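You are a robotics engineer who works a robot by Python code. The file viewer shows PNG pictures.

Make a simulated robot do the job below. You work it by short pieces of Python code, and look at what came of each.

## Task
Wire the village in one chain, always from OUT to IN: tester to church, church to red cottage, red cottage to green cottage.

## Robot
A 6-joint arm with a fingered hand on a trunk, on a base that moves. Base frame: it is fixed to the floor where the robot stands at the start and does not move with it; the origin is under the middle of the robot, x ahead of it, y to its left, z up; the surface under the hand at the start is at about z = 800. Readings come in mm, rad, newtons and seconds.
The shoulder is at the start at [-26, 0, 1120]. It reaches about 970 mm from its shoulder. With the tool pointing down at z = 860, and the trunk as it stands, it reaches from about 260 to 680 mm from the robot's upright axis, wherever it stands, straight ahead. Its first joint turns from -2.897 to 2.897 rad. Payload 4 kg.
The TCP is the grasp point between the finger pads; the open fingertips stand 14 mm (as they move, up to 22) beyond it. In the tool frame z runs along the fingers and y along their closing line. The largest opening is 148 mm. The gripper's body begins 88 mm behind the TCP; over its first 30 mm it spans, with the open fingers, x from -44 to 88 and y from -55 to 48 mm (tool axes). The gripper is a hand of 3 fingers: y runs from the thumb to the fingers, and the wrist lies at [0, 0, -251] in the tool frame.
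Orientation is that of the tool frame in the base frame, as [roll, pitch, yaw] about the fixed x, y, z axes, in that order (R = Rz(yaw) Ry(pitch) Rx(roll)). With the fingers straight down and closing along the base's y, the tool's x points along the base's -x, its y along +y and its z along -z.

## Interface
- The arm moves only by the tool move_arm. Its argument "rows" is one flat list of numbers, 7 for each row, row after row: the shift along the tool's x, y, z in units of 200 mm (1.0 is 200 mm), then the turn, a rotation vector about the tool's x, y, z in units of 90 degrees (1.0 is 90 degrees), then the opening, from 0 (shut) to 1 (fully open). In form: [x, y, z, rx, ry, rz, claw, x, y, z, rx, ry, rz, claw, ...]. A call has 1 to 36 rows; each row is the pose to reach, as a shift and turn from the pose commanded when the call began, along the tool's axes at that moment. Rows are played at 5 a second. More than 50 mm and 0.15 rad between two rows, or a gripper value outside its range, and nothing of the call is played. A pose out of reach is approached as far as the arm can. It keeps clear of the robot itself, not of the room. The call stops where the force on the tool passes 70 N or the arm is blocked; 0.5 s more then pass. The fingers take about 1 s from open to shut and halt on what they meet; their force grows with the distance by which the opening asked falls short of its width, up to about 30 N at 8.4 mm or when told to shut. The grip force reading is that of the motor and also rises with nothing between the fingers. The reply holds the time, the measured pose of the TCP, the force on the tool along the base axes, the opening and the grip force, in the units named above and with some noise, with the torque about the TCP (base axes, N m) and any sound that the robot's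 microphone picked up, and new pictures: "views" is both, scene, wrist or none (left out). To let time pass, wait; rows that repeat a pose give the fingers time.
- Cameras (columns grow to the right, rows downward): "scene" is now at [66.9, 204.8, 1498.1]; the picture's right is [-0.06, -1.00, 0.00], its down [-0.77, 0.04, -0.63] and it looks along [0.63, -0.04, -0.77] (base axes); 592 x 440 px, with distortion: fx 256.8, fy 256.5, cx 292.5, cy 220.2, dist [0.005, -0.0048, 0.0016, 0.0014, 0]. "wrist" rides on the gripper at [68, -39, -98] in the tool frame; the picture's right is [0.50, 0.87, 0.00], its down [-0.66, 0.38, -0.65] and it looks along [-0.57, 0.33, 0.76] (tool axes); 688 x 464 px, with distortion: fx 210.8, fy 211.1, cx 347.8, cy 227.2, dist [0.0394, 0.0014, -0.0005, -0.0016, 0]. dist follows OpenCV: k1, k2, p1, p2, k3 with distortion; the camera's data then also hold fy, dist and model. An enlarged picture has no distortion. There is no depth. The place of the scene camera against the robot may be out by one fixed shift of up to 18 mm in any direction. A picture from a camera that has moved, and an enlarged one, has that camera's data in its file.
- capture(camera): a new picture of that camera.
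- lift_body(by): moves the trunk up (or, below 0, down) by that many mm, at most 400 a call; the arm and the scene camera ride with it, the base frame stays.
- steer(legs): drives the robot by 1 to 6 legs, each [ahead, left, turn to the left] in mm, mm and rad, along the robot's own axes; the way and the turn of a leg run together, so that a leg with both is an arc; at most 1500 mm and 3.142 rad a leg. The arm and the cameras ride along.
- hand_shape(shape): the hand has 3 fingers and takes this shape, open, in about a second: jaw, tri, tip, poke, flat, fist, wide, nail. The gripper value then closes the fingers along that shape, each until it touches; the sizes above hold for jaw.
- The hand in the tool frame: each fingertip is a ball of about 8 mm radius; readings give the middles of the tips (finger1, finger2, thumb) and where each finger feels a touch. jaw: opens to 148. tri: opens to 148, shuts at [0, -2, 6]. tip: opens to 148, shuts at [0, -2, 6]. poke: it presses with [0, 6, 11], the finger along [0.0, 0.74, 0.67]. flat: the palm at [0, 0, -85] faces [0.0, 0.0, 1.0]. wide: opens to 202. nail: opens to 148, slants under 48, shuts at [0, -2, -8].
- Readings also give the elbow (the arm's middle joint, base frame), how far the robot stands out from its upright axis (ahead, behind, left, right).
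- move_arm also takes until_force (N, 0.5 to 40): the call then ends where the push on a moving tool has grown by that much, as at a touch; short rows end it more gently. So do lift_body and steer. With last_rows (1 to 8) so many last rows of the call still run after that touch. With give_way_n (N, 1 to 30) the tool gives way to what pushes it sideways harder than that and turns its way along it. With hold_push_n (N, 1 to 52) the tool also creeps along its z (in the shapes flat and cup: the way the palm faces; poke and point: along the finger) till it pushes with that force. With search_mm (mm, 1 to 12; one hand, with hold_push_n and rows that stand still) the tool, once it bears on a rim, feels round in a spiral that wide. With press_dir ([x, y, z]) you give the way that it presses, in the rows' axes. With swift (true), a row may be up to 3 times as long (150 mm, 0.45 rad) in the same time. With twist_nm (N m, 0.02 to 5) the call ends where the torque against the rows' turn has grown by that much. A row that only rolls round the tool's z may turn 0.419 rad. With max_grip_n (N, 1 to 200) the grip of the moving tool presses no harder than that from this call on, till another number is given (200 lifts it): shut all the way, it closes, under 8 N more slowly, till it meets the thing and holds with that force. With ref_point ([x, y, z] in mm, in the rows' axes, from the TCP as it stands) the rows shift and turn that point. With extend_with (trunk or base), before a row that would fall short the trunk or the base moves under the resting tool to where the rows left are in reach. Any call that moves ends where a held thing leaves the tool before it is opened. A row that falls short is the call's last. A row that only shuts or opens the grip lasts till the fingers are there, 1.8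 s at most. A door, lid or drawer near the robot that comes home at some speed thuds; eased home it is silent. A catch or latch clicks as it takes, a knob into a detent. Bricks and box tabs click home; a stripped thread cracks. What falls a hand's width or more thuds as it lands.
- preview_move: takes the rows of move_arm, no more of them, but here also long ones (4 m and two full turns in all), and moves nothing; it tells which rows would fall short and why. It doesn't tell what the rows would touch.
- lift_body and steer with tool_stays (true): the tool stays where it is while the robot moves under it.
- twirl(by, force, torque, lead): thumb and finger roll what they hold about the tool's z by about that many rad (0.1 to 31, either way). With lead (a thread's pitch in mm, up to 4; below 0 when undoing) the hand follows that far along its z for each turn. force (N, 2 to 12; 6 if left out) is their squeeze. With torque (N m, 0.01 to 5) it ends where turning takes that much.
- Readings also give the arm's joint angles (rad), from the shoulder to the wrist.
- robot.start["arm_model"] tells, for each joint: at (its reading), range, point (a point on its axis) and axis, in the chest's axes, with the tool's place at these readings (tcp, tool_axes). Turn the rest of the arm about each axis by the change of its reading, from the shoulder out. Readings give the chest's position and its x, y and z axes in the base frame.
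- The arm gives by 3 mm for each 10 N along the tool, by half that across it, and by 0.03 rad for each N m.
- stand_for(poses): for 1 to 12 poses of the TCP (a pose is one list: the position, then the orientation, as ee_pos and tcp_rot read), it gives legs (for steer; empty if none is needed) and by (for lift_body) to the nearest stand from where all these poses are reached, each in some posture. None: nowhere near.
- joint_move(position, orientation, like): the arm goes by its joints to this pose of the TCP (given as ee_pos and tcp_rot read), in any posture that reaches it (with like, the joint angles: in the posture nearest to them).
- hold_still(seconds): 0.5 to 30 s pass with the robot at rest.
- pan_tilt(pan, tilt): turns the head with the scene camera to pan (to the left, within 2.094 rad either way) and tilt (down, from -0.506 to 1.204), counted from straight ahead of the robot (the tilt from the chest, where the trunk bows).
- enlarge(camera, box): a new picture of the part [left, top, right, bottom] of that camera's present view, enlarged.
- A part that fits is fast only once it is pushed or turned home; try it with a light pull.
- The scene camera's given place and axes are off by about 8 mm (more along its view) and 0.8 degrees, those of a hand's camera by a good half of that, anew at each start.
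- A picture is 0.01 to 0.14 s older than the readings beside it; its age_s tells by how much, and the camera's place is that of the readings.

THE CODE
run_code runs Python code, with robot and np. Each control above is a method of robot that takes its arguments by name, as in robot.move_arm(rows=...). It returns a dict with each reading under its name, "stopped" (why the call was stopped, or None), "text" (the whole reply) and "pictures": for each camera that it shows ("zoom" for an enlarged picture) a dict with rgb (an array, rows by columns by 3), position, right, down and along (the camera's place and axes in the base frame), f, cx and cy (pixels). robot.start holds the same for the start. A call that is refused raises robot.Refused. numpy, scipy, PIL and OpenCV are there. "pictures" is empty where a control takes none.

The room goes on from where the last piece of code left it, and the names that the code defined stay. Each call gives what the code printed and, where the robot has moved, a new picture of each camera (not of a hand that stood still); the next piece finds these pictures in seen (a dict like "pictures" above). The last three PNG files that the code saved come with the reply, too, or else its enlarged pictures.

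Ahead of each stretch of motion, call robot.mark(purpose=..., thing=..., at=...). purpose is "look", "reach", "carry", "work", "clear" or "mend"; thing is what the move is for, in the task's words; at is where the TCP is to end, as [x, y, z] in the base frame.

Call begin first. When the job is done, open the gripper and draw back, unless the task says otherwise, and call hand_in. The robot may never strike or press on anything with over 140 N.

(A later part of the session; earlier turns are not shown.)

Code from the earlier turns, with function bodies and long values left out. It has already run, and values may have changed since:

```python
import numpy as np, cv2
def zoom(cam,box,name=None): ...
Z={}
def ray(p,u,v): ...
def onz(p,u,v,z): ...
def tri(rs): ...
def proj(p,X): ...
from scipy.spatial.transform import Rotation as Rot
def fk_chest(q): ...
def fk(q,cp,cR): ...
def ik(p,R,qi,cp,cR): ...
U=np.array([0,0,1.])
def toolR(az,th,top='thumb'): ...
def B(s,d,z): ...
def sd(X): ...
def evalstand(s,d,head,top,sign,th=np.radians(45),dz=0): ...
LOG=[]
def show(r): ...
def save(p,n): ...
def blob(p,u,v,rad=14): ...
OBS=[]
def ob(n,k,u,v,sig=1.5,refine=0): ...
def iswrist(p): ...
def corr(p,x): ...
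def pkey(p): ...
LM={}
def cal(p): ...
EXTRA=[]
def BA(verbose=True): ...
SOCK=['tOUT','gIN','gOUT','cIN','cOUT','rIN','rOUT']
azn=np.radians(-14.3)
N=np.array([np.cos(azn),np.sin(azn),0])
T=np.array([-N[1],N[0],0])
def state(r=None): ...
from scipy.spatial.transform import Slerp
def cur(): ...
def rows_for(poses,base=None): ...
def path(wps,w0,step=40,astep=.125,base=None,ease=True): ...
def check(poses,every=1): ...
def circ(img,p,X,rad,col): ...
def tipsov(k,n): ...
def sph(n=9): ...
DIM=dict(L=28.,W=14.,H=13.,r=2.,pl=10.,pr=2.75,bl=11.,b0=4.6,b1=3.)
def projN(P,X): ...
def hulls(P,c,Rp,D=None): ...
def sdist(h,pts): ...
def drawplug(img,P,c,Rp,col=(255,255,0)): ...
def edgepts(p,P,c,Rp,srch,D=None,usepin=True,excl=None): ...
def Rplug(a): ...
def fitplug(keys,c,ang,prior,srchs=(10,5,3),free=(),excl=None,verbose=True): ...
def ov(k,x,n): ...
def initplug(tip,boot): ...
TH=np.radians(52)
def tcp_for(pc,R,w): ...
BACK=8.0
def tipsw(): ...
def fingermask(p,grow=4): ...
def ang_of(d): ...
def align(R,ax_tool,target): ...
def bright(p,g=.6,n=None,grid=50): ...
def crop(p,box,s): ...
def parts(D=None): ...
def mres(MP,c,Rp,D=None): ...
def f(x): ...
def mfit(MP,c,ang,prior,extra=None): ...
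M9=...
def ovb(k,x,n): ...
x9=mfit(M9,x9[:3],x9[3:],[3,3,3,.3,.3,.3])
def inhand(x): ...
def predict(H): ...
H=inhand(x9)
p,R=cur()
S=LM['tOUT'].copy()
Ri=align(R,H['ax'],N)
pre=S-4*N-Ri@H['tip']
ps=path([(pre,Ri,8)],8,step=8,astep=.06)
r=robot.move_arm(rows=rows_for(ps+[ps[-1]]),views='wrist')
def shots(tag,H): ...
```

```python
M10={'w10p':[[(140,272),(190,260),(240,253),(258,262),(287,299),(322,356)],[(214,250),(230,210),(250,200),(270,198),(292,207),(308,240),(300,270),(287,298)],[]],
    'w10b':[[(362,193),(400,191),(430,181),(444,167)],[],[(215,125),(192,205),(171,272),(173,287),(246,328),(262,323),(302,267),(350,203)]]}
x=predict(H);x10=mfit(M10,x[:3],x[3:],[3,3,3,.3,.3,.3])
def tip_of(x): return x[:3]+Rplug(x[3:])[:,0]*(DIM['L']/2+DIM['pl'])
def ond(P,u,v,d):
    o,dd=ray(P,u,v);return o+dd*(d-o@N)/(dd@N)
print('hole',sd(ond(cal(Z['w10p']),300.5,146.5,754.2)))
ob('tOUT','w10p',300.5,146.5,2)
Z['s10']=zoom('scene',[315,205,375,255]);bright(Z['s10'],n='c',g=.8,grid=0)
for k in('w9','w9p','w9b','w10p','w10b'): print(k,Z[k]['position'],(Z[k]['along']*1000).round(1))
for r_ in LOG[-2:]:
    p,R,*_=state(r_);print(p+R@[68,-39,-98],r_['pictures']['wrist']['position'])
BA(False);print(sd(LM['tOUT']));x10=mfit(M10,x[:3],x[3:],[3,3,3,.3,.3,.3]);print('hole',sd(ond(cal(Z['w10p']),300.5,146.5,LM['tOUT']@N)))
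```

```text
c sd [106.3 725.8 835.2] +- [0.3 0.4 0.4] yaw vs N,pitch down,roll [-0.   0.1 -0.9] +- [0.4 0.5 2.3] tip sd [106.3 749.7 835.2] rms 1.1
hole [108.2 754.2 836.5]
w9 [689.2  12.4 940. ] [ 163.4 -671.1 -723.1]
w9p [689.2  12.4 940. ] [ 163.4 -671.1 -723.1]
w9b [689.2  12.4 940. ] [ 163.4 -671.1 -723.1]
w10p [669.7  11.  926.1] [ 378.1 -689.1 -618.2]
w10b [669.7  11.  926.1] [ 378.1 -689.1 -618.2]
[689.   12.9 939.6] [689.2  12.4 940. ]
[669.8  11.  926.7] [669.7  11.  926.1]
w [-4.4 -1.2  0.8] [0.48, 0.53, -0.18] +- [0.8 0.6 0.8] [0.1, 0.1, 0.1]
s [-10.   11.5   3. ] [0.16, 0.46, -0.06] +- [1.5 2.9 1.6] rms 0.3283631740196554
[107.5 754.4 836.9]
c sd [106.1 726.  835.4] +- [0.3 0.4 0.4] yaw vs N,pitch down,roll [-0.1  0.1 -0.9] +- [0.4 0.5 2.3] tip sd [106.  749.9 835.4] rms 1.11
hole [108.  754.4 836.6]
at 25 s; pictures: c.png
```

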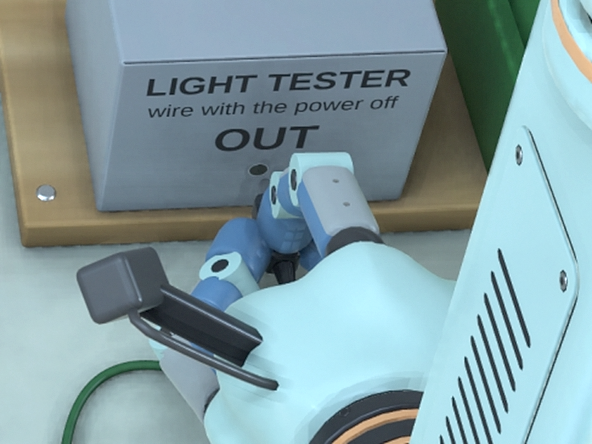

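```python
p,R=cur()
off=1.9*T+1.3*U
robot.mark(purpose='work',thing='first lead into the tester OUT',at=[float(x) for x in p+off+13.5*N])
ps=[(p+off+d*N,R,8) for d in [0.5,1.5]+list(np.arange(3,16.6,1.5))]
r=robot.move_arm(rows=rows_for(ps),until_force=7,views='wrist');show(r);print('moved',sd(np.array(r['ee_pos'])-p),'F sd',sd(np.array(r['force'])))
Z['w11p']=zoom('wrist',[335,172,385,212]);bright(Z['w11p'],n='a');Z['w11b']=zoom('wrist',[312,222,362,260]);bright(Z['w11b'],n='b')
```

```text
stop: stopped in row 11: the force on the tool changed by as much as was asked; the commanded pose now lies on the row's line, as far along as the tool got | t 27.9 pos [730.8, -74.7, 851.4] sd [108.1 726.6 851.4] F [-1.7, 0.5, 1.0] w 16.6 g 29.6
  tips [[-0.4, 0.9, -0.6], [-11.2, 6.2, 2.4], [0.0, -11.1, 3.3]] q [ -5.  47.   0. 129.   6. -69.  60.]
  > touch: [[-3.2, -0.3, 6.1], [-9.9, 3.7, 4.6], [-2.0, -7.2, 3.3]]
  > joints allow a turn about the tool's z of: [1.92, -4.014]
  > stopped in row 11: the force on the tool changed by as much as was asked; the commanded pose now lies on the row's line, as far along as the tool got
moved [1.  9.5 2. ] F sd [ 0.1 -1.8  1. ]
at 28 s; pictures: scene, wrist, a.png, b.png
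```

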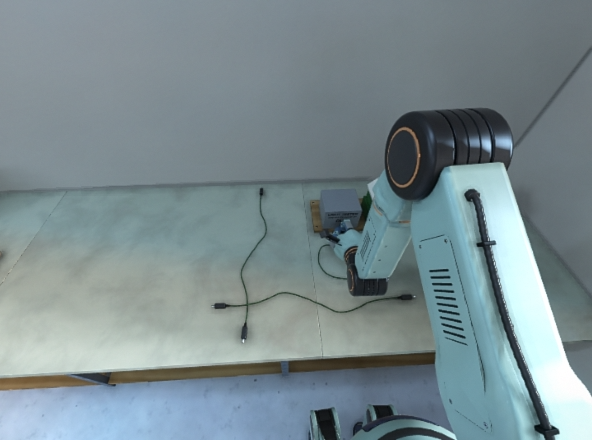

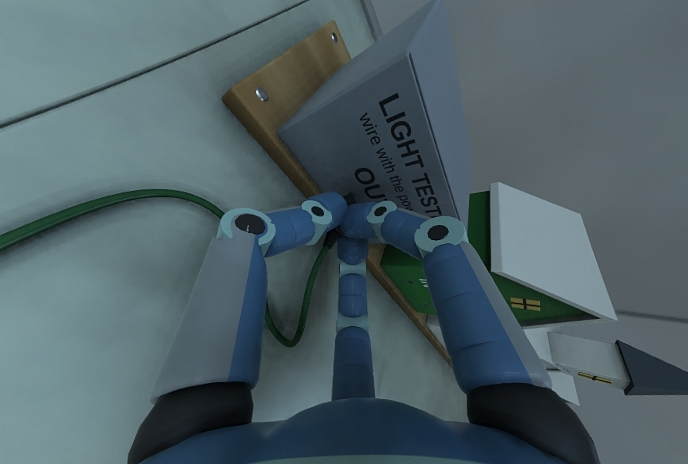

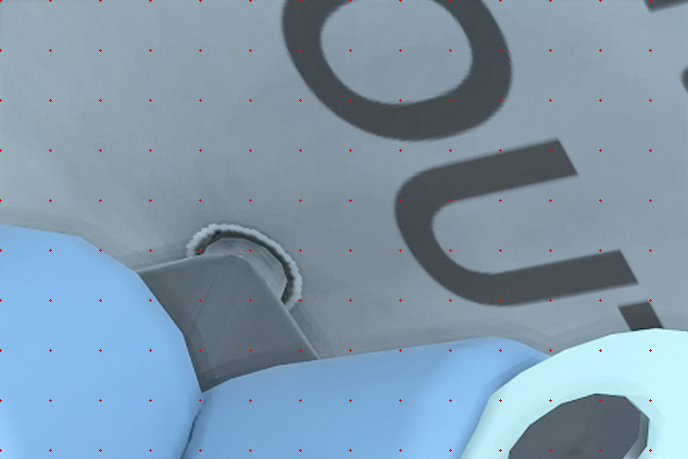

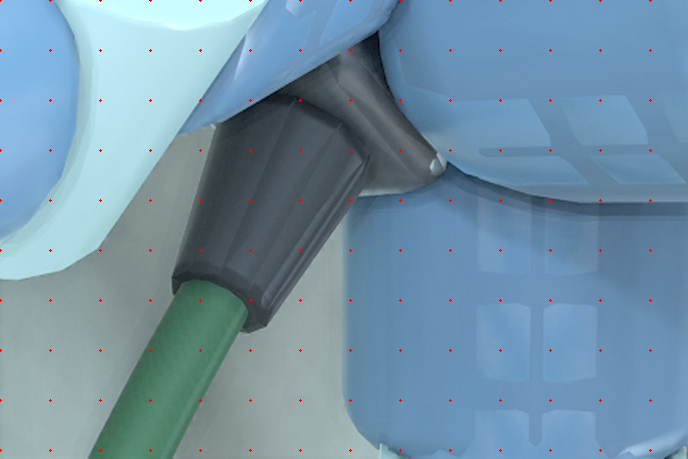

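```python
p,R=cur()
ps=[(p+d*N,R,8) for d in np.arange(1.5,13.6,1.2)]
r=robot.move_arm(rows=rows_for(ps),until_force=18,views='wrist');show(r);print('moved',sd(np.array(r['ee_pos'])-p),'F sd',sd(np.array(r['force'])))
Z['w12p']=zoom('wrist',[335,172,385,212]);bright(Z['w12p'],n='a');Z['w12b']=zoom('wrist',[312,222,362,260]);bright(Z['w12b'],n='b')
Z['s12']=zoom('scene',[325,212,361,242]);bright(Z['s12'],n='c',g=.8,grid=0)
```

```text
stop: None | t 30.6 pos [736.1, -74.7, 850.8] sd [109.4 731.7 850.8] F [-17.3, 3.2, 0.9] w 17.1 g 29.6
  tips [[-0.4, 0.9, -0.6], [-11.2, 6.2, 2.4], [0.0, -11.1, 3.3]] q [ -5.  47.   0. 128.   6. -67.  60.]
  > touch: [[-3.3, -2.2, 5.9], [-9.1, 2.9, 4.5], [-2.0, -7.7, 3.1]]
  > joints allow a turn about the tool's z of: [1.92, -4.014]
  > heard: snap
moved [ 1.3  5.1 -0.6] F sd [ -1.2 -17.6   0.9]
at 31 s; pictures: scene, wrist, a.png, b.png, c.png
```

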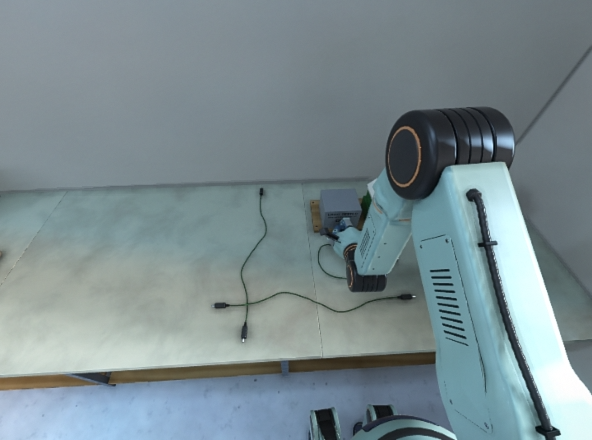

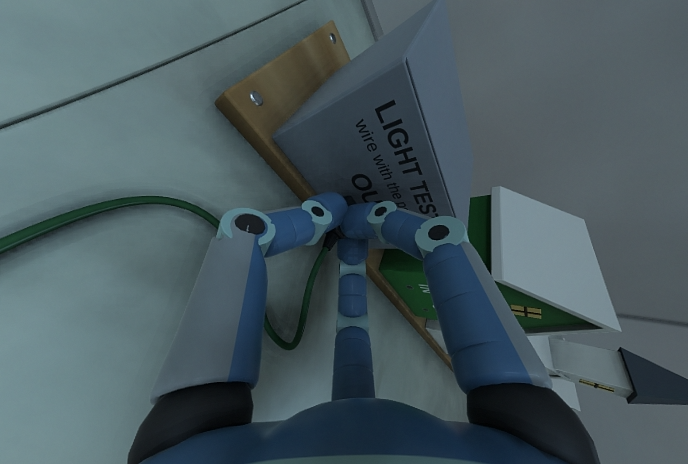

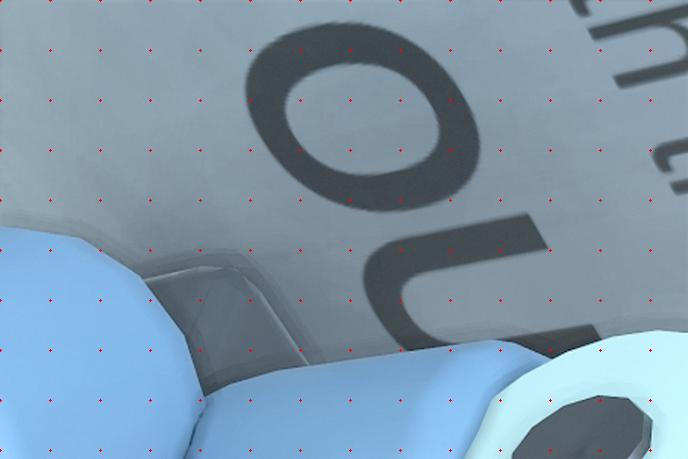

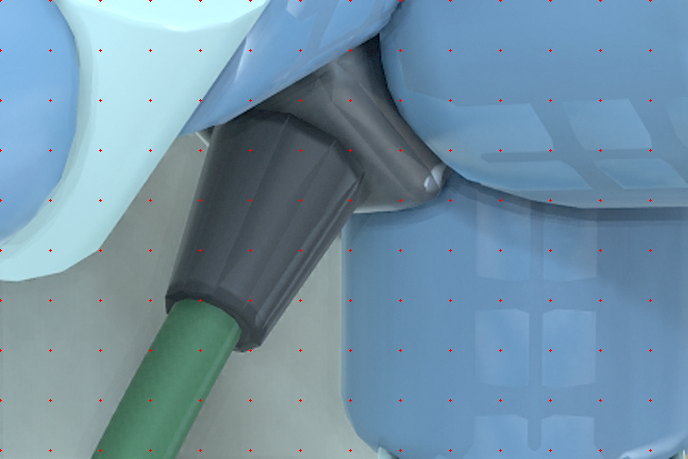

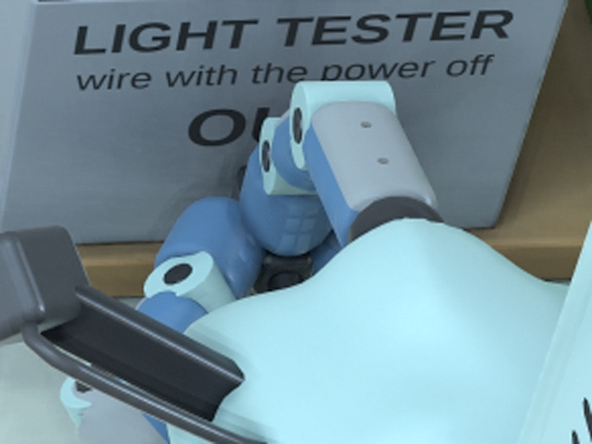

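```python
p,R=cur()
ps=[(p-d*N,R,8) for d in [4,7.5,9,9.6,9.6,9.6]]
r=robot.move_arm(rows=rows_for(ps),views='wrist');show(r);print('moved',sd(np.array(r['ee_pos'])-p),'F sd',sd(np.array(r['force'])))
Z['w13p']=zoom('wrist',[335,172,385,212]);bright(Z['w13p'],n='a')
```

```text
stop: None | t 32.3 pos [735.2, -75.5, 850.6] sd [108.4 731.1 850.6] F [-2.1, -1.8, -1.7] w 16.9 g 29.2
  tips [[0.4, 1.6, -0.9], [-11.2, 6.2, 2.4], [0.0, -11.1, 3.3]] q [ -5.  47.   0. 128.   6. -68.  60.]
  > mean force: [-0.86, -1.75, -0.56]
  > touch: [[-2.3, -1.2, 4.8], [-9.2, 2.6, 4.6], [-1.7, -8.1, 2.6]]
  > joints allow a turn about the tool's z of: [1.92, -4.014]
moved [-1.  -0.7 -0.2] F sd [-2.3 -1.6 -1.7]
at 32 s; pictures: scene, wrist, a.png
```

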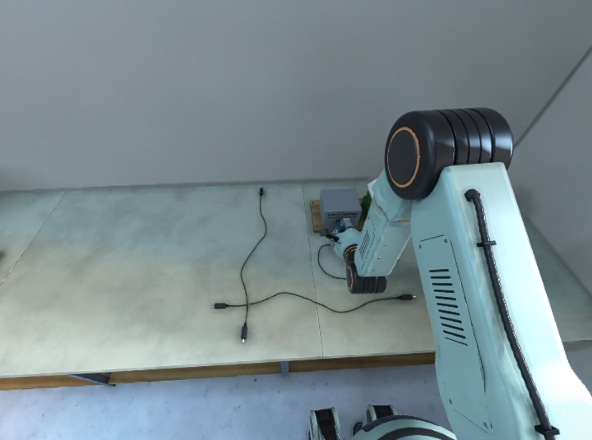

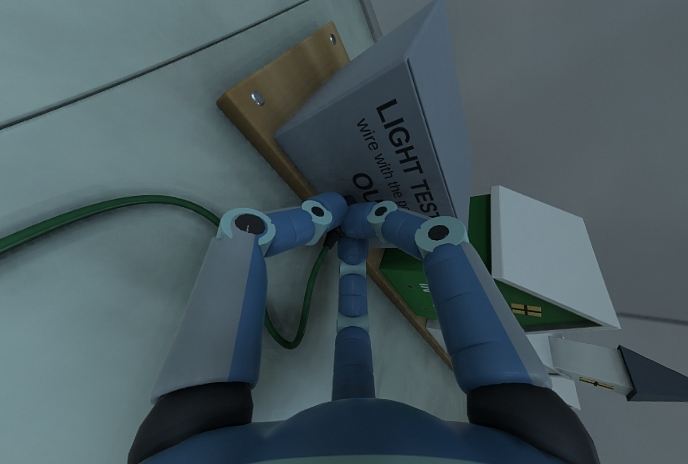

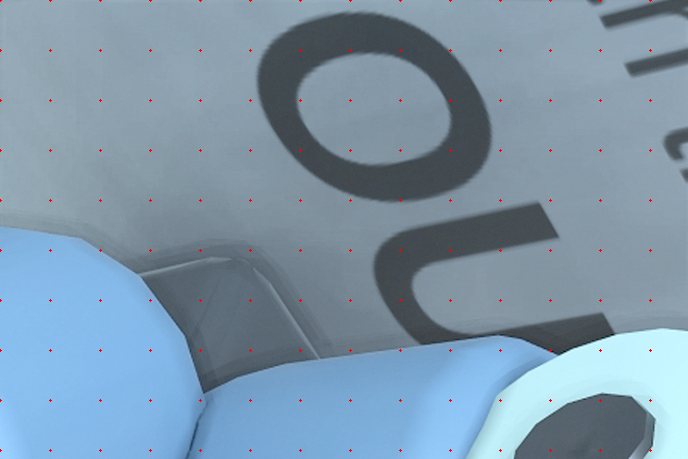

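```python
p,R=cur()
ps=[(p-d*N,R,8) for d in [1,1.8,1.8,1.8,1.8]]
r=robot.move_arm(rows=rows_for(ps));show(r);print('moved',sd(np.array(r['ee_pos'])-p),'F sd',sd(np.array(r['force'])))
Z['w13p']=zoom('wrist',[335,172,385,212]);bright(Z['w13p'],n='a')
```

```text
stop: None | t 33.8 pos [734.9, -75.4, 850.5] sd [108.5 730.8 850.5] F [2.5, -2.1, -0.5] w 16.6 g 30.0
  tips [[0.4, 1.6, -0.9], [-10.3, 6.6, 3.0], [0.0, -11.1, 3.3]] q [ -5.  47.   0. 128.   6. -69.  60.]
  > mean force: [2.97, -2.32, -0.93]
  > touch: [[-3.3, -1.2, 5.2], [-7.7, 3.5, 4.1], [-2.5, -8.2, 3.2]]
  > joints allow a turn about the tool's z of: [1.92, -4.014]
moved [ 0.  -0.3 -0.1] F sd [-1.4  2.9 -0.5]
at 34 s; pictures: scene, wrist, a.png
```

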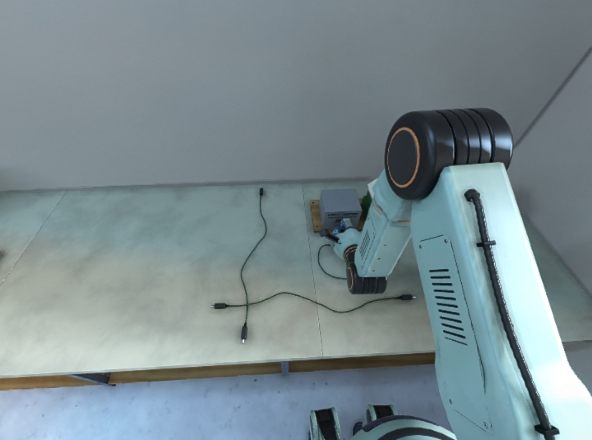

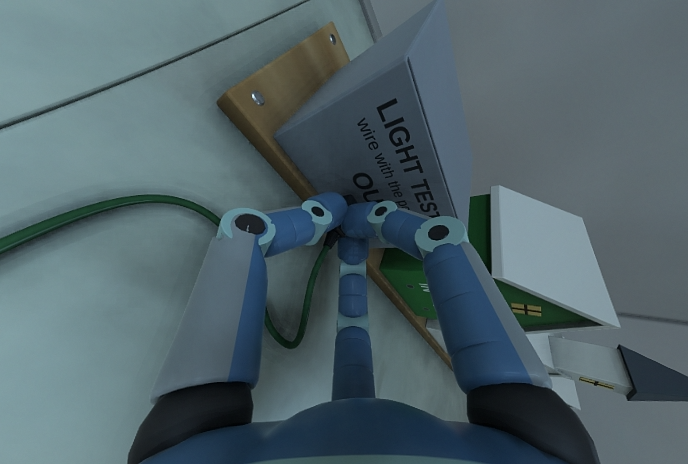

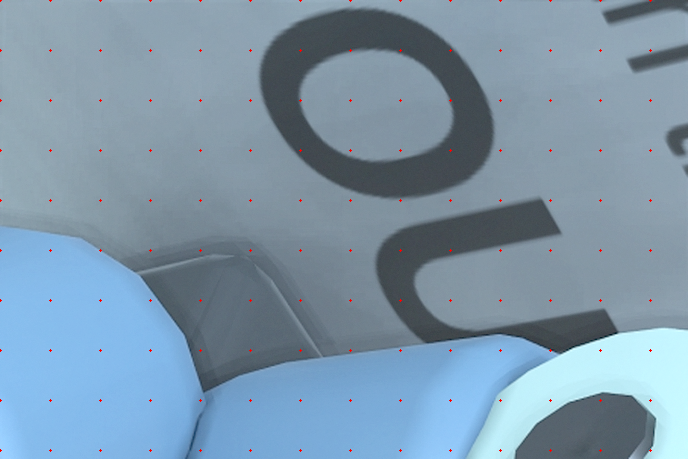

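```python
for i,r_ in enumerate(LOG): print(i,r_['t'],list(r_['pictures'].keys()))
r9=[r_ for r_ in LOG if abs(r_['t']-23.1)<.05][0]
save(cv2.resize(r9['pictures']['scene']['rgb'][230:320,300:420],None,fx=6,fy=6,interpolation=cv2.INTER_CUBIC),'a')
Z['s14']=zoom('scene',[305,215,425,320],'b')
save(cv2.resize(r9['pictures']['wrist']['rgb'][300:430,240:420],None,fx=4,fy=4,interpolation=cv2.INTER_CUBIC),'c')
```

```text
0 1.9 ['scene']
1 6.6 []
2 8.7 ['scene', 'wrist']
3 9.3 []
4 10.3 []
5 11.9 []
6 14.4 ['scene', 'wrist']
7 16.9 ['scene', 'wrist']
8 18.6 ['scene', 'wrist']
9 23.1 ['scene', 'wrist']
10 25.2 ['wrist']
11 27.9 ['wrist']
12 30.6 ['wrist']
13 32.3 ['wrist']
14 33.8 []
at 34 s; pictures: a.png, b.png, c.png
```

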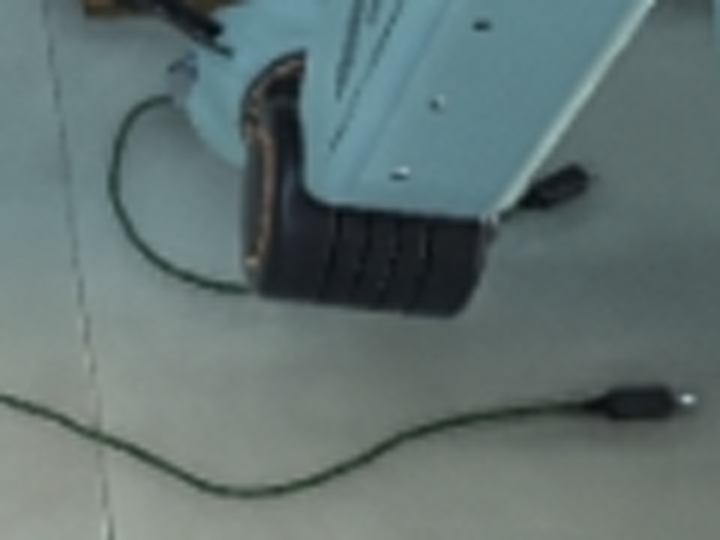

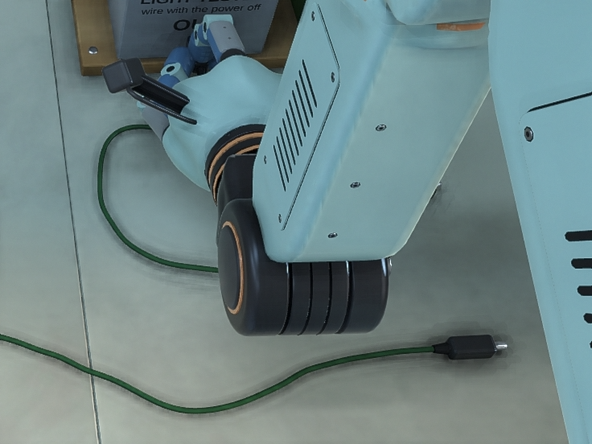

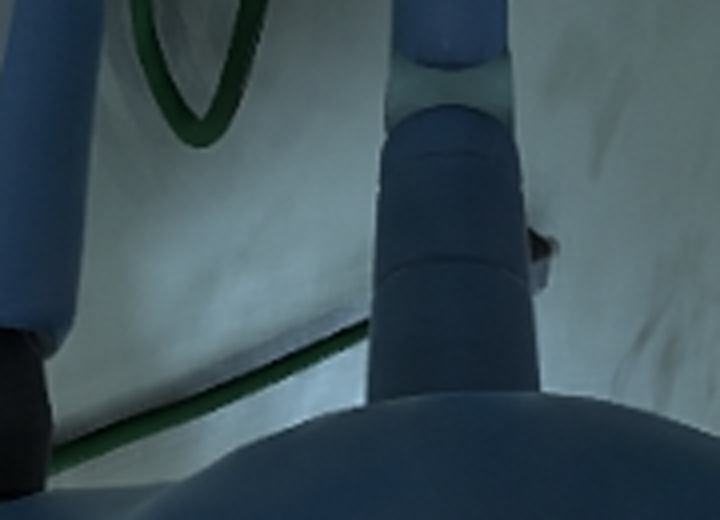

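```python
P9=cal(r9['pictures']['scene'])
tp=onz(P9,399.1,258.8,806);bt=onz(P9,385.4,263.8,806);print(sd(tp),sd(bt))
cP,aP=initplug(tp,bt);print(sd(cP),np.degrees(aP[0]-azn))
def grasp_pose(c,az):
    d=np.array([np.cos(az),np.sin(az),0]);Rg=toolR(az,TH,'f1');pc=np.array(c)-BACK*d;pc[2]=808
    return tcp_for(pc,Rg,16.3),Rg,d
def release_rows():
    p,R=cur()
    return [(p+1.5*N,R,8),(p+1.5*N,R,16),(p+1*N,R,20),(p+0.5*U,R,23),(p-1*N+2*U,R,26),(p-4*N+9*U,R,27)]
g,Rg,d=grasp_pose(cP,aP[0])
rel=release_rows();p,R=cur()
robot.mark(purpose='clear',thing='first lead at the tester OUT',at=[float(x) for x in p-30*N+45*U])
r=robot.move_arm(rows=rows_for(rel+[(p-12*N+24*U,R,27)]));show(r)
robot.mark(purpose='reach',thing='first lead, plug for the church IN',at=[float(x) for x in g])
p,R=cur();Rm=Slerp([0,1],Rot.from_matrix([R,Rg]))(.3).as_matrix()
ps=path([(B(70,675,900),Rm,27),(g+32*U-14*d,Rg,27)],27,step=32,astep=.12);check(ps,3)
r=robot.move_arm(rows=rows_for(ps+[ps[-1]]),views='both');show(r)
Z['w15']=zoom('wrist',[265,140,445,275],'a')
```

```text
[-56.1 635.8 806. ] [ -9.1 620.6 806. ]
[-33.  628.3 806. ] -72.06802050970103
stop: None | t 35.7 pos [721.6, -70.7, 874.4] sd [109.7 716.7 874.4] F [0.1, 0.5, 0.6] w 27.1 g 0.0
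  tips [[16.1, 10.2, 5.3], [-18.0, 11.2, 4.6], [0.0, -20.4, 4.8]] q [ -5.  43.   0. 132.   6. -68.  60.]
  > joints allow a turn about the tool's z of: [1.92, -4.014]
0 [103.8 709.9 880. ] [ -6.  41. 134.  10. -67.  61.] 0.0 27
3 [ 69.6 674.7 900. ] [-12.  35. 137.  34. -62.  61.] 0.0 27
6 [ 37.8 649.4 895.3] [-15.  35. 134.  57. -57.  57.] 0.0 27
9 [  7.3 629.9 876. ] [-14.  37. 127.  79. -54.  51.] 0.0 27
12 [-12.3 621.6 850.1] [-12.  42. 119.  93. -53.  46.] 0.0 27
stop: None | t 38.9 pos [600.2, -167.1, 850.9] sd [-13.7 622.9 850.9] F [0.2, 0.6, 0.0] w 27.8 g 0.1
  tips [[18.3, 10.7, 6.5], [-18.0, 11.2, 4.6], [0.9, -21.8, 5.3]] q [-12.  41.   0. 119.  93. -54.  46.]
  > joints allow a turn about the tool's z of: [2.094, -3.665]
at 39 s; pictures: scene, wrist, a.png
```

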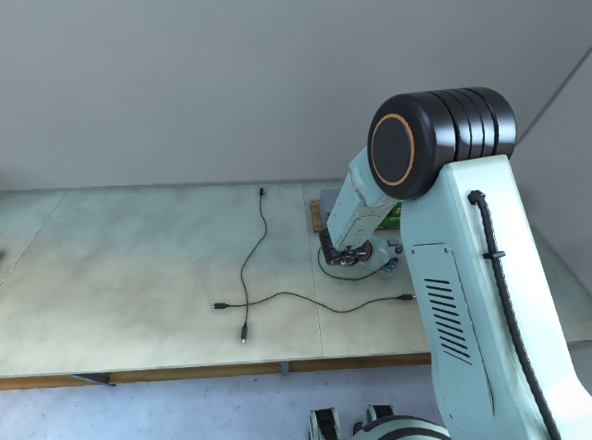

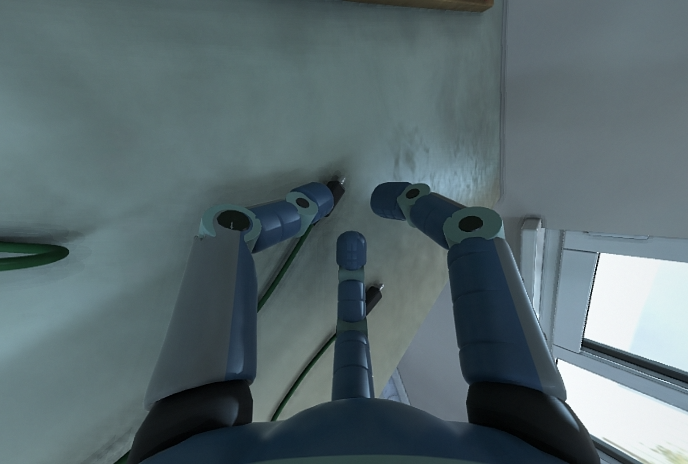

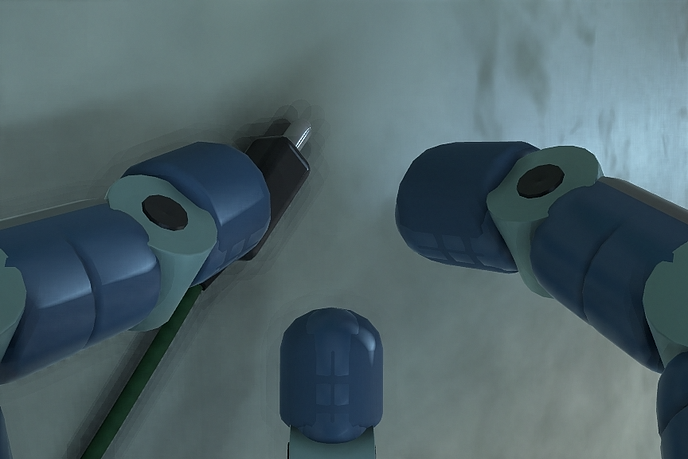

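```python
Z['w15z']=zoom('wrist',[295,165,375,230]);bright(Z['w15z'],n='a',g=.55)
Z['s15']=zoom('scene',[365,235,420,280]);bright(Z['s15'],n='b',g=.8,grid=0)
xp=np.r_[cP,aP];ovb('w15z',xp,'c')
```

```text
at 39 s; pictures: a.png, b.png, c.png
```

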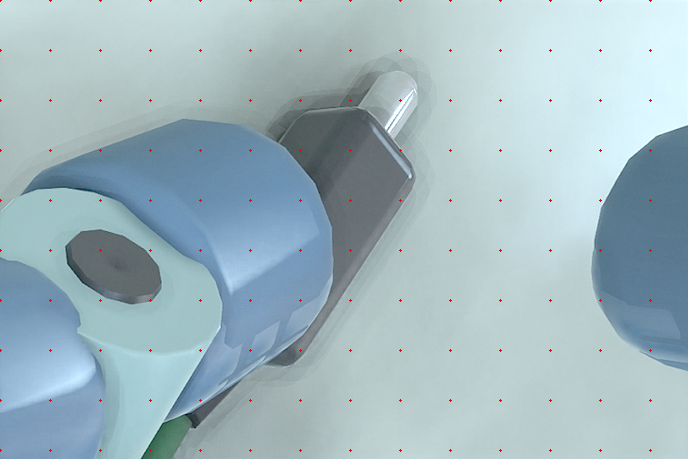

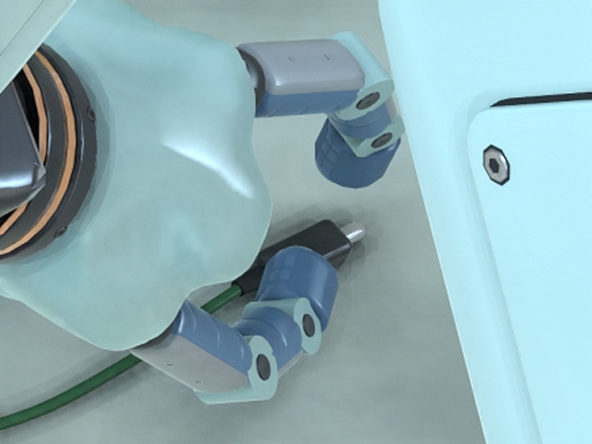

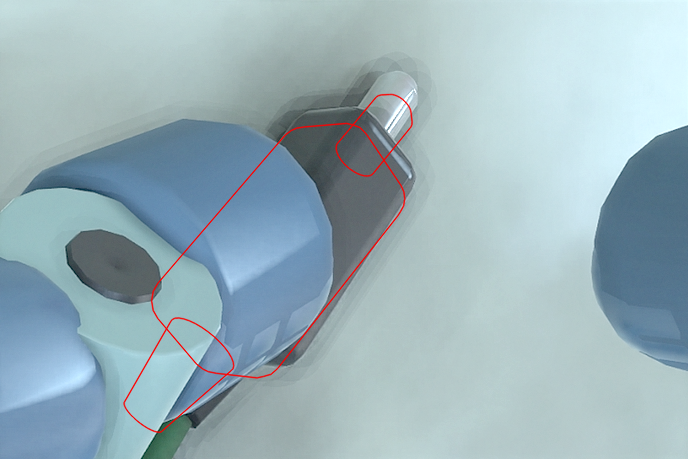

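```python
M15={'w15z':[[(280,141),(300,113),(325,108),(362,108),(390,136),(413,167),(412,185),(370,252),(330,315),(295,362),(275,365)],[(360,104),(380,76),(398,70),(413,78),(417,97),(395,135)],[(193,428),(225,398)]]}
xP=mfit(M15,np.r_[cP[:2],806.1],aP,[5,5,.1,.2,.01,.01]);ovb('w15z',xP,'a')
def descend(xP,w=27):
    g,Rg,d=grasp_pose(xP[:3],xP[3]);p,R=cur()
    ps=path([(g+8*U,Rg,w)],w,step=14,astep=.05)
    r=robot.move_arm(rows=rows_for(ps));show(r)
    p,R=cur();e=g-p;e[2]=0;h=p[2]-g[2]
    r=robot.move_arm(rows=rows_for([(p+e*min(1,i/2)-1.3*i*U,Rg,w) for i in range(1,int(h/1.3)+2)]),until_force=2);show(r);tipsw()
    print('target',sd(g));return g,Rg,d
g,Rg,d=descend(xP)
Z['w16']=zoom('wrist',[305,175,385,262]);ovb('w16',xP,'b')
```

```text
c sd [-35.8 628.6 806.1] +- [0.1 0.1 0.1] yaw vs N,pitch down,roll [-67.    0.1  -0.1] +- [0.3 0.4 0.6] tip sd [-57.8 637.9 806. ] rms 0.91
stop: None | t 40.3 pos [598.6, -182.4, 825.6] sd [-28.9 625.1 825.6] F [0.0, -1.1, -0.2] w 27.8 g 0.1
  tips [[18.3, 10.7, 6.5], [-18.0, 11.2, 4.6], [0.9, -21.8, 5.3]] q [-10.  45.   0. 121.  82. -52.  52.]
  > joints allow a turn about the tool's z of: [2.094, -3.84]
stop: stopped in row 6: the force on the tool changed by as much as was asked; the commanded pose now lies on the row's line, as far along as the tool got | t 42.0 pos [599.1, -180.7, 821.0] sd [-27.1 625.2 821. ] F [0.0, 0.3, 1.8] w 27.0 g 0.0
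  tips [[18.3, 10.7, 6.5], [-18.0, 11.2, 4.6], [0.0, -20.3, 6.2]] q [-10.  45.   0. 121.  82. -52.  52.]
  > touch: [-, -, [-4.9, -21.7, 15.5]]
  > joints allow a turn about the tool's z of: [2.094, -3.84]
  > stopped in row 6: the force on the tool changed by as much as was asked; the commanded pose now lies on the row's line, as far along as the tool got
   tip [-43.9 632.2 833.7]
   tip [-32.1 607.  810.3]
   tip [-19.  640.8 809.2]
target [-28.6 625.6 818.1]
at 42 s; pictures: scene, wrist, a.png, b.png
```

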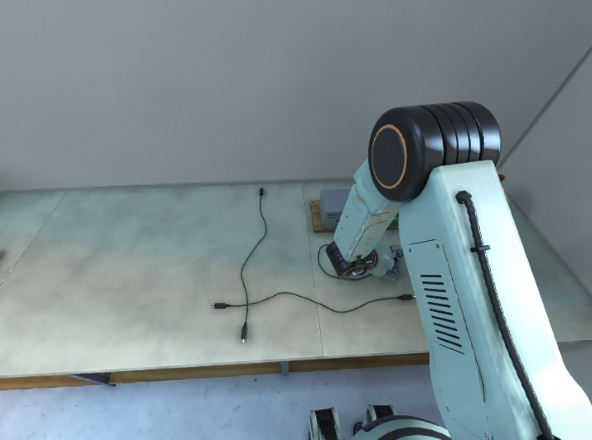

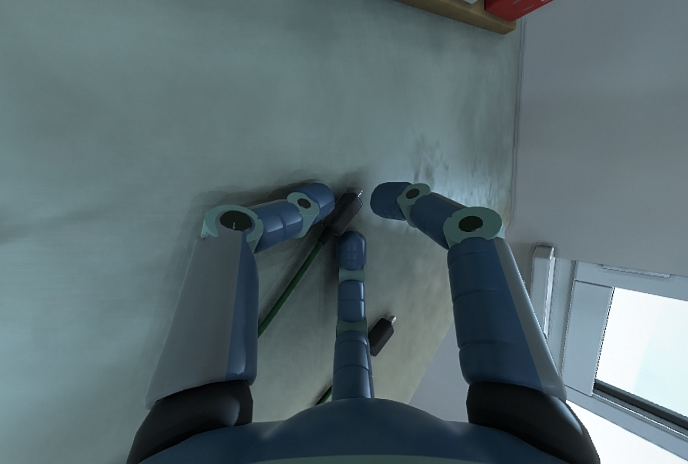

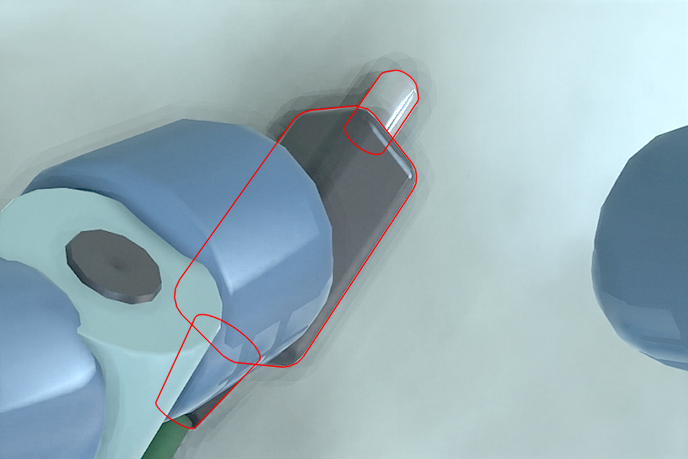

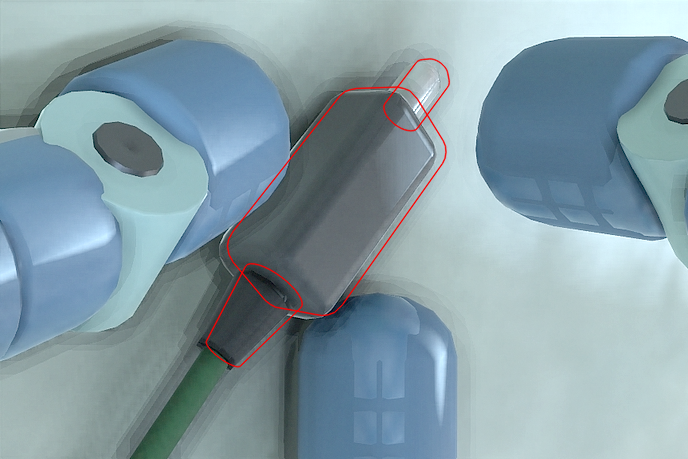

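```python
def close_lift(g,d):
    p,R=cur();e=g-p;e[2]=0
    ps=[(p+e+0.2*U,R,27)]+[(p+e+dz*U,R,w) for dz,w in[(-.2,23.5),(-1,20),(-1.8,16.5),(-2.4,12.5),(-2.6,8),(-2.6,8),(-2.6,8),(-2.6,8)]]
    r=robot.move_arm(rows=rows_for(ps));show(r);tipsw();return r
def lift(thing,sock,dirn):
    p,R=cur()
    robot.mark(purpose='carry',thing=thing,at=[float(x) for x in LM[sock]-30*N+13*U])
    ps=[(p+dz*U+ds*dirn,R,8) for dz,ds in[(2,0),(6,0),(12,1),(20,4),(28,9)]]
    r=robot.move_arm(rows=rows_for(ps));show(r);return r
r=close_lift(g,d)
if r['grasp_force']>12:
    r=lift('first lead to the church IN','cIN',-T)
Z['w17']=zoom('wrist',[305,175,385,262]);ovb('w17',predict(H),'a')
```

```text
stop: None | t 44.3 pos [598.4, -183.0, 819.0] sd [-29.5 625.1 819. ] F [0.2, -0.8, 3.7] w 18.3 g 29.9
  tips [[-0.1, 1.4, -2.7], [-8.9, 8.4, 2.7], [-0.4, -11.4, 2.3]] q [-10.  46.   0. 121.  82. -52.  52.]
  > mean force: [-0.61, -0.32, 2.95]
  > touch: [[-3.0, -2.2, 4.0], [-8.3, 3.1, 2.8], [-1.8, -7.0, 3.3]]
  > joints allow a turn about the tool's z of: [2.094, -3.84]
   tip [-28.4 623.2 821.1]
   tip [-34.1 614.3 814.6]
   tip [-24.  633.2 812.8]
stop: None | t 45.7 pos [597.0, -192.8, 845.5] sd [-39.4 626.1 845.5] F [0.5, 0.0, 0.0] w 17.5 g 20.9
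  tips [[-1.2, -0.2, -4.0], [-7.1, 8.8, 3.5], [0.3, -11.0, 3.0]] q [ -8.  41.   0. 122.  82. -52.  49.]
  > touch: [-, -, [-1.6, -5.9, 3.3]]
  > joints allow a turn about the tool's z of: [2.094, -3.84]
at 46 s; pictures: scene, wrist, a.png
```

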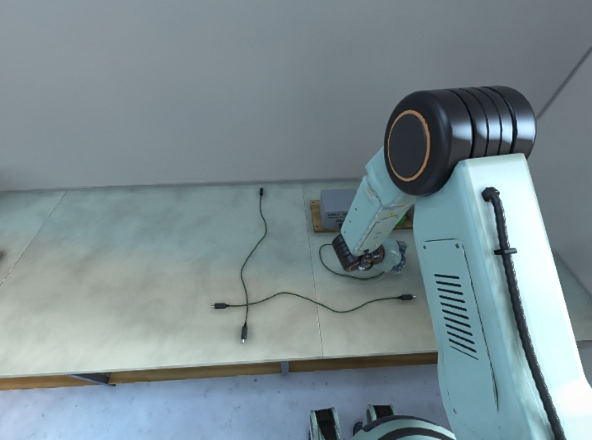

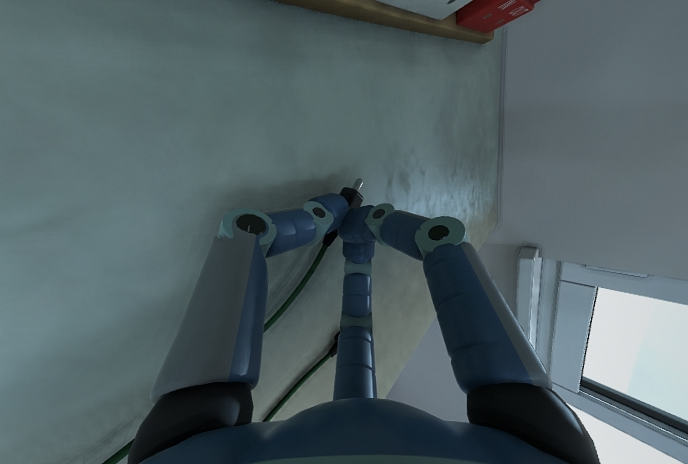

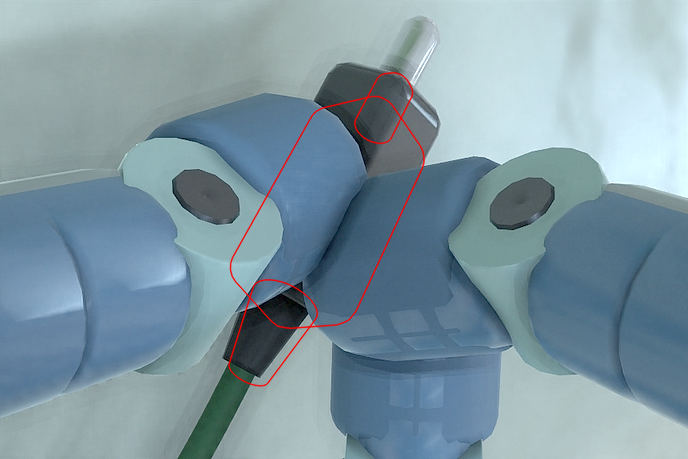

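```python
Z['w17p']=zoom('wrist',[330,172,385,214]);bright(Z['w17p'],n='a');Z['w17b']=zoom('wrist',[312,222,362,260]);bright(Z['w17b'],n='b')
Z['s17']=zoom('scene',[375,235,420,280]);bright(Z['s17'],n='c',g=.8,grid=0);tipsw()
```

```text
tip [-36.  624.2 847.1]
   tip [-45.3 616.5 842. ]
   tip [-34.8 634.7 839.5]
at 46 s; pictures: a.png, b.png, c.png
```

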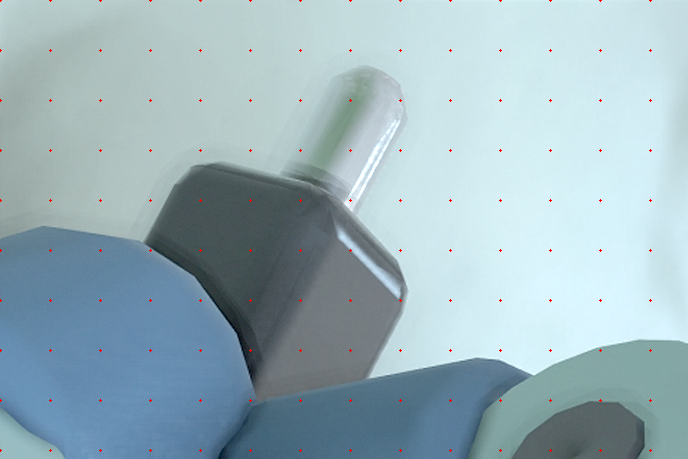

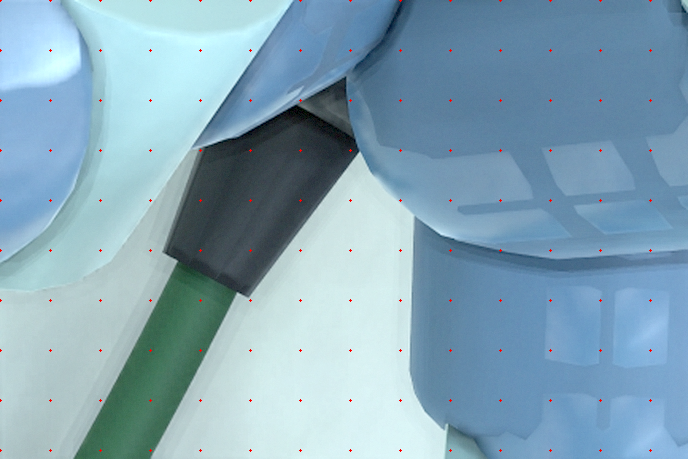

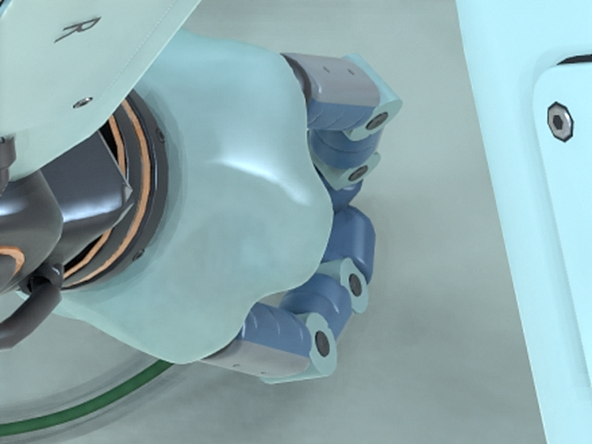

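```python
M17={'w17p':[[(147,240),(175,188),(195,166),(220,162),(260,172),(330,193),(370,233),(398,263),(407,295),(370,375)],[(283,172),(310,120),(335,77),(365,65),(398,82),(406,118),(380,170),(357,210)],[]],
 'w17b':[[],[],[(198,150),(180,205),(165,252),(247,296),(300,228),(355,155)]]}
xh=predict(H);x17=mfit(M17,xh[:3],xh[3:]-[0,.4,0],[5,5,5,.5,.5,.5]);ovb('w17p',x17,'a');ovb('w17b',x17,'b');ovb('w17',x17,'c')
H2=inhand(x17);p,R=cur()
for t in LOG[-1]['fingertips']: print('tip in plug frame',H2['R'].T@(np.array(t)-H2['c']))
print('first grasp');
for t in LOG[10]['fingertips']: print('tip in plug frame',H['R'].T@(np.array(t)-H['c']))
```

```text
c sd [-46.2 629.9 832. ] +- [0.3 0.4 0.5] yaw vs N,pitch down,roll [-50.1  -8.9  12. ] +- [0.7 0.8 2.8] tip sd [-64.3 645.  835.7] rms 1.18
tip in plug frame [-9.   5.6 15.8]
tip in plug frame [-7.6 -7.1 13. ]
tip in plug frame [-4.4 12.5  5.8]
first grasp
tip in plug frame [-9.2 -0.2 13.1]
tip in plug frame [ -7.9 -10.8   5.4]
tip in plug frame [-7.4 11.1  5.8]
at 46 s; pictures: a.png, b.png, c.png
```

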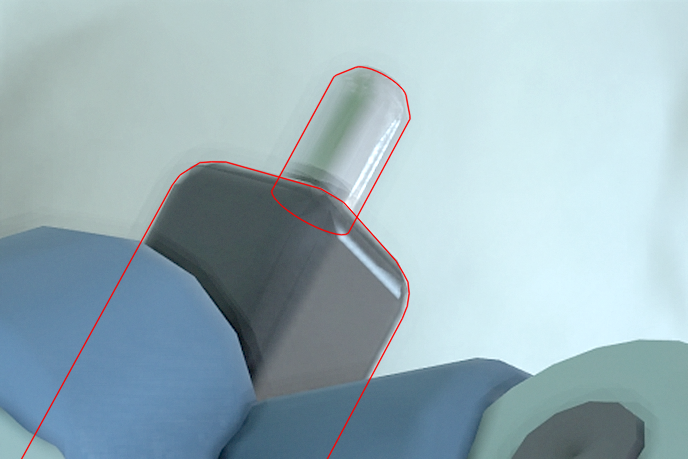

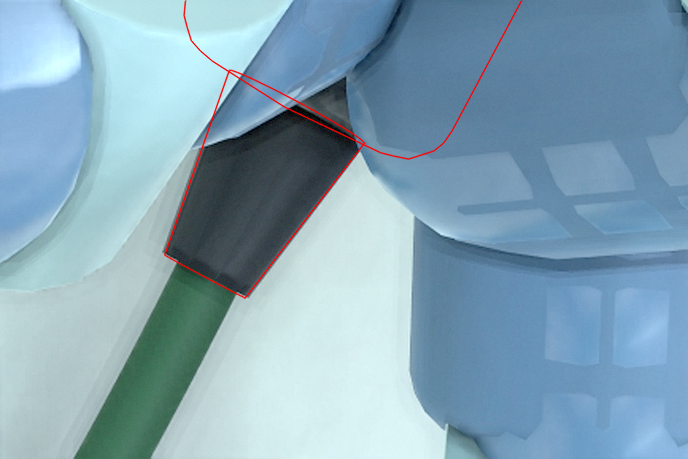

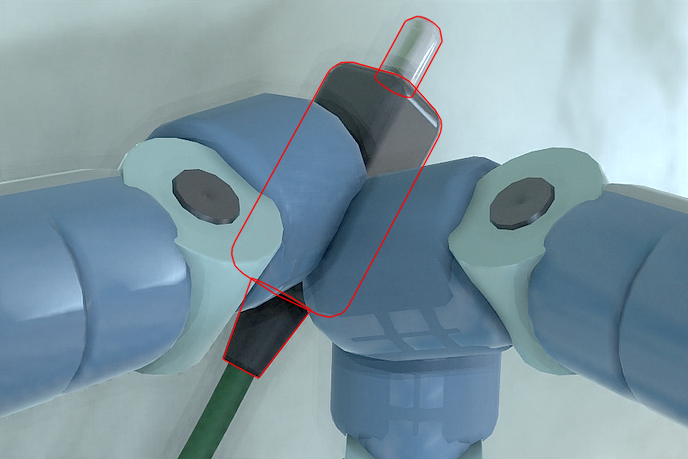

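```python
ovb('s17',x17,'a')
Z['w18']=zoom('wrist',[285,160,420,280]);bright(Z['w18'],n='b',grid=0)
Z['s18']=zoom('scene',[340,225,430,300]);bright(Z['s18'],n='c',g=.8,grid=0)
print(Z['w18']['age_s'],Z['s18']['age_s'])
```

```text
0.016 0.037
at 46 s; pictures: a.png, b.png, c.png
```

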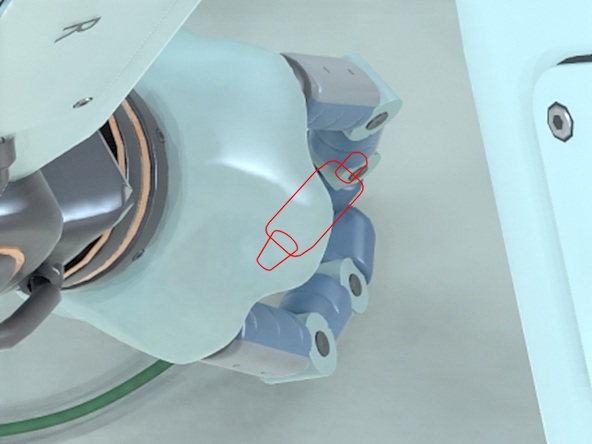

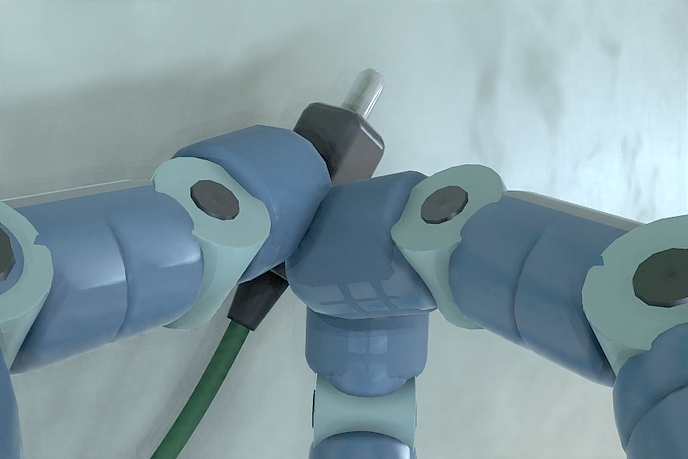

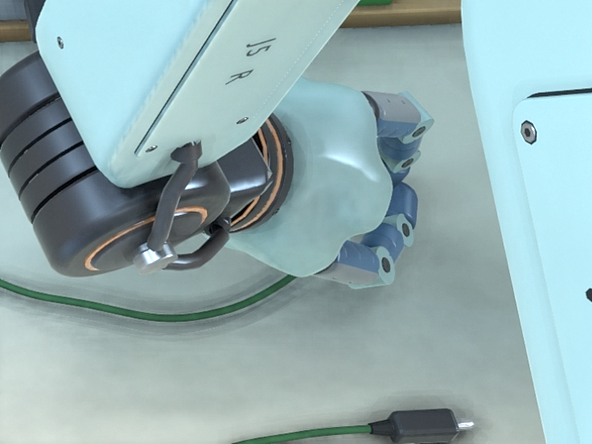

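```python
r=robot.hold_still(seconds=0.5);show(r);tipsw()
Z['w19']=zoom('wrist',[305,175,385,262]);ovb('w19',x17,'a')
```

```text
stop: None | t 46.3 pos [597.1, -192.7, 845.5] sd [-39.2 626.2 845.5] F [0.4, -1.1, 0.5] w 14.2 g 13.1
  tips [[3.1, 0.4, 1.0], [-6.8, 5.7, 3.1], [0.8, -10.3, 2.7]] q [ -8.  41.   0. 122.  82. -52.  49.]
  > mean force: [-0.24, -0.3, -0.2]
   tip [-41.1 628.3 847.2]
   tip [-43.  618.7 841.2]
   tip [-35.1 634.5 840.3]
at 46 s; pictures: scene, wrist, a.png
```

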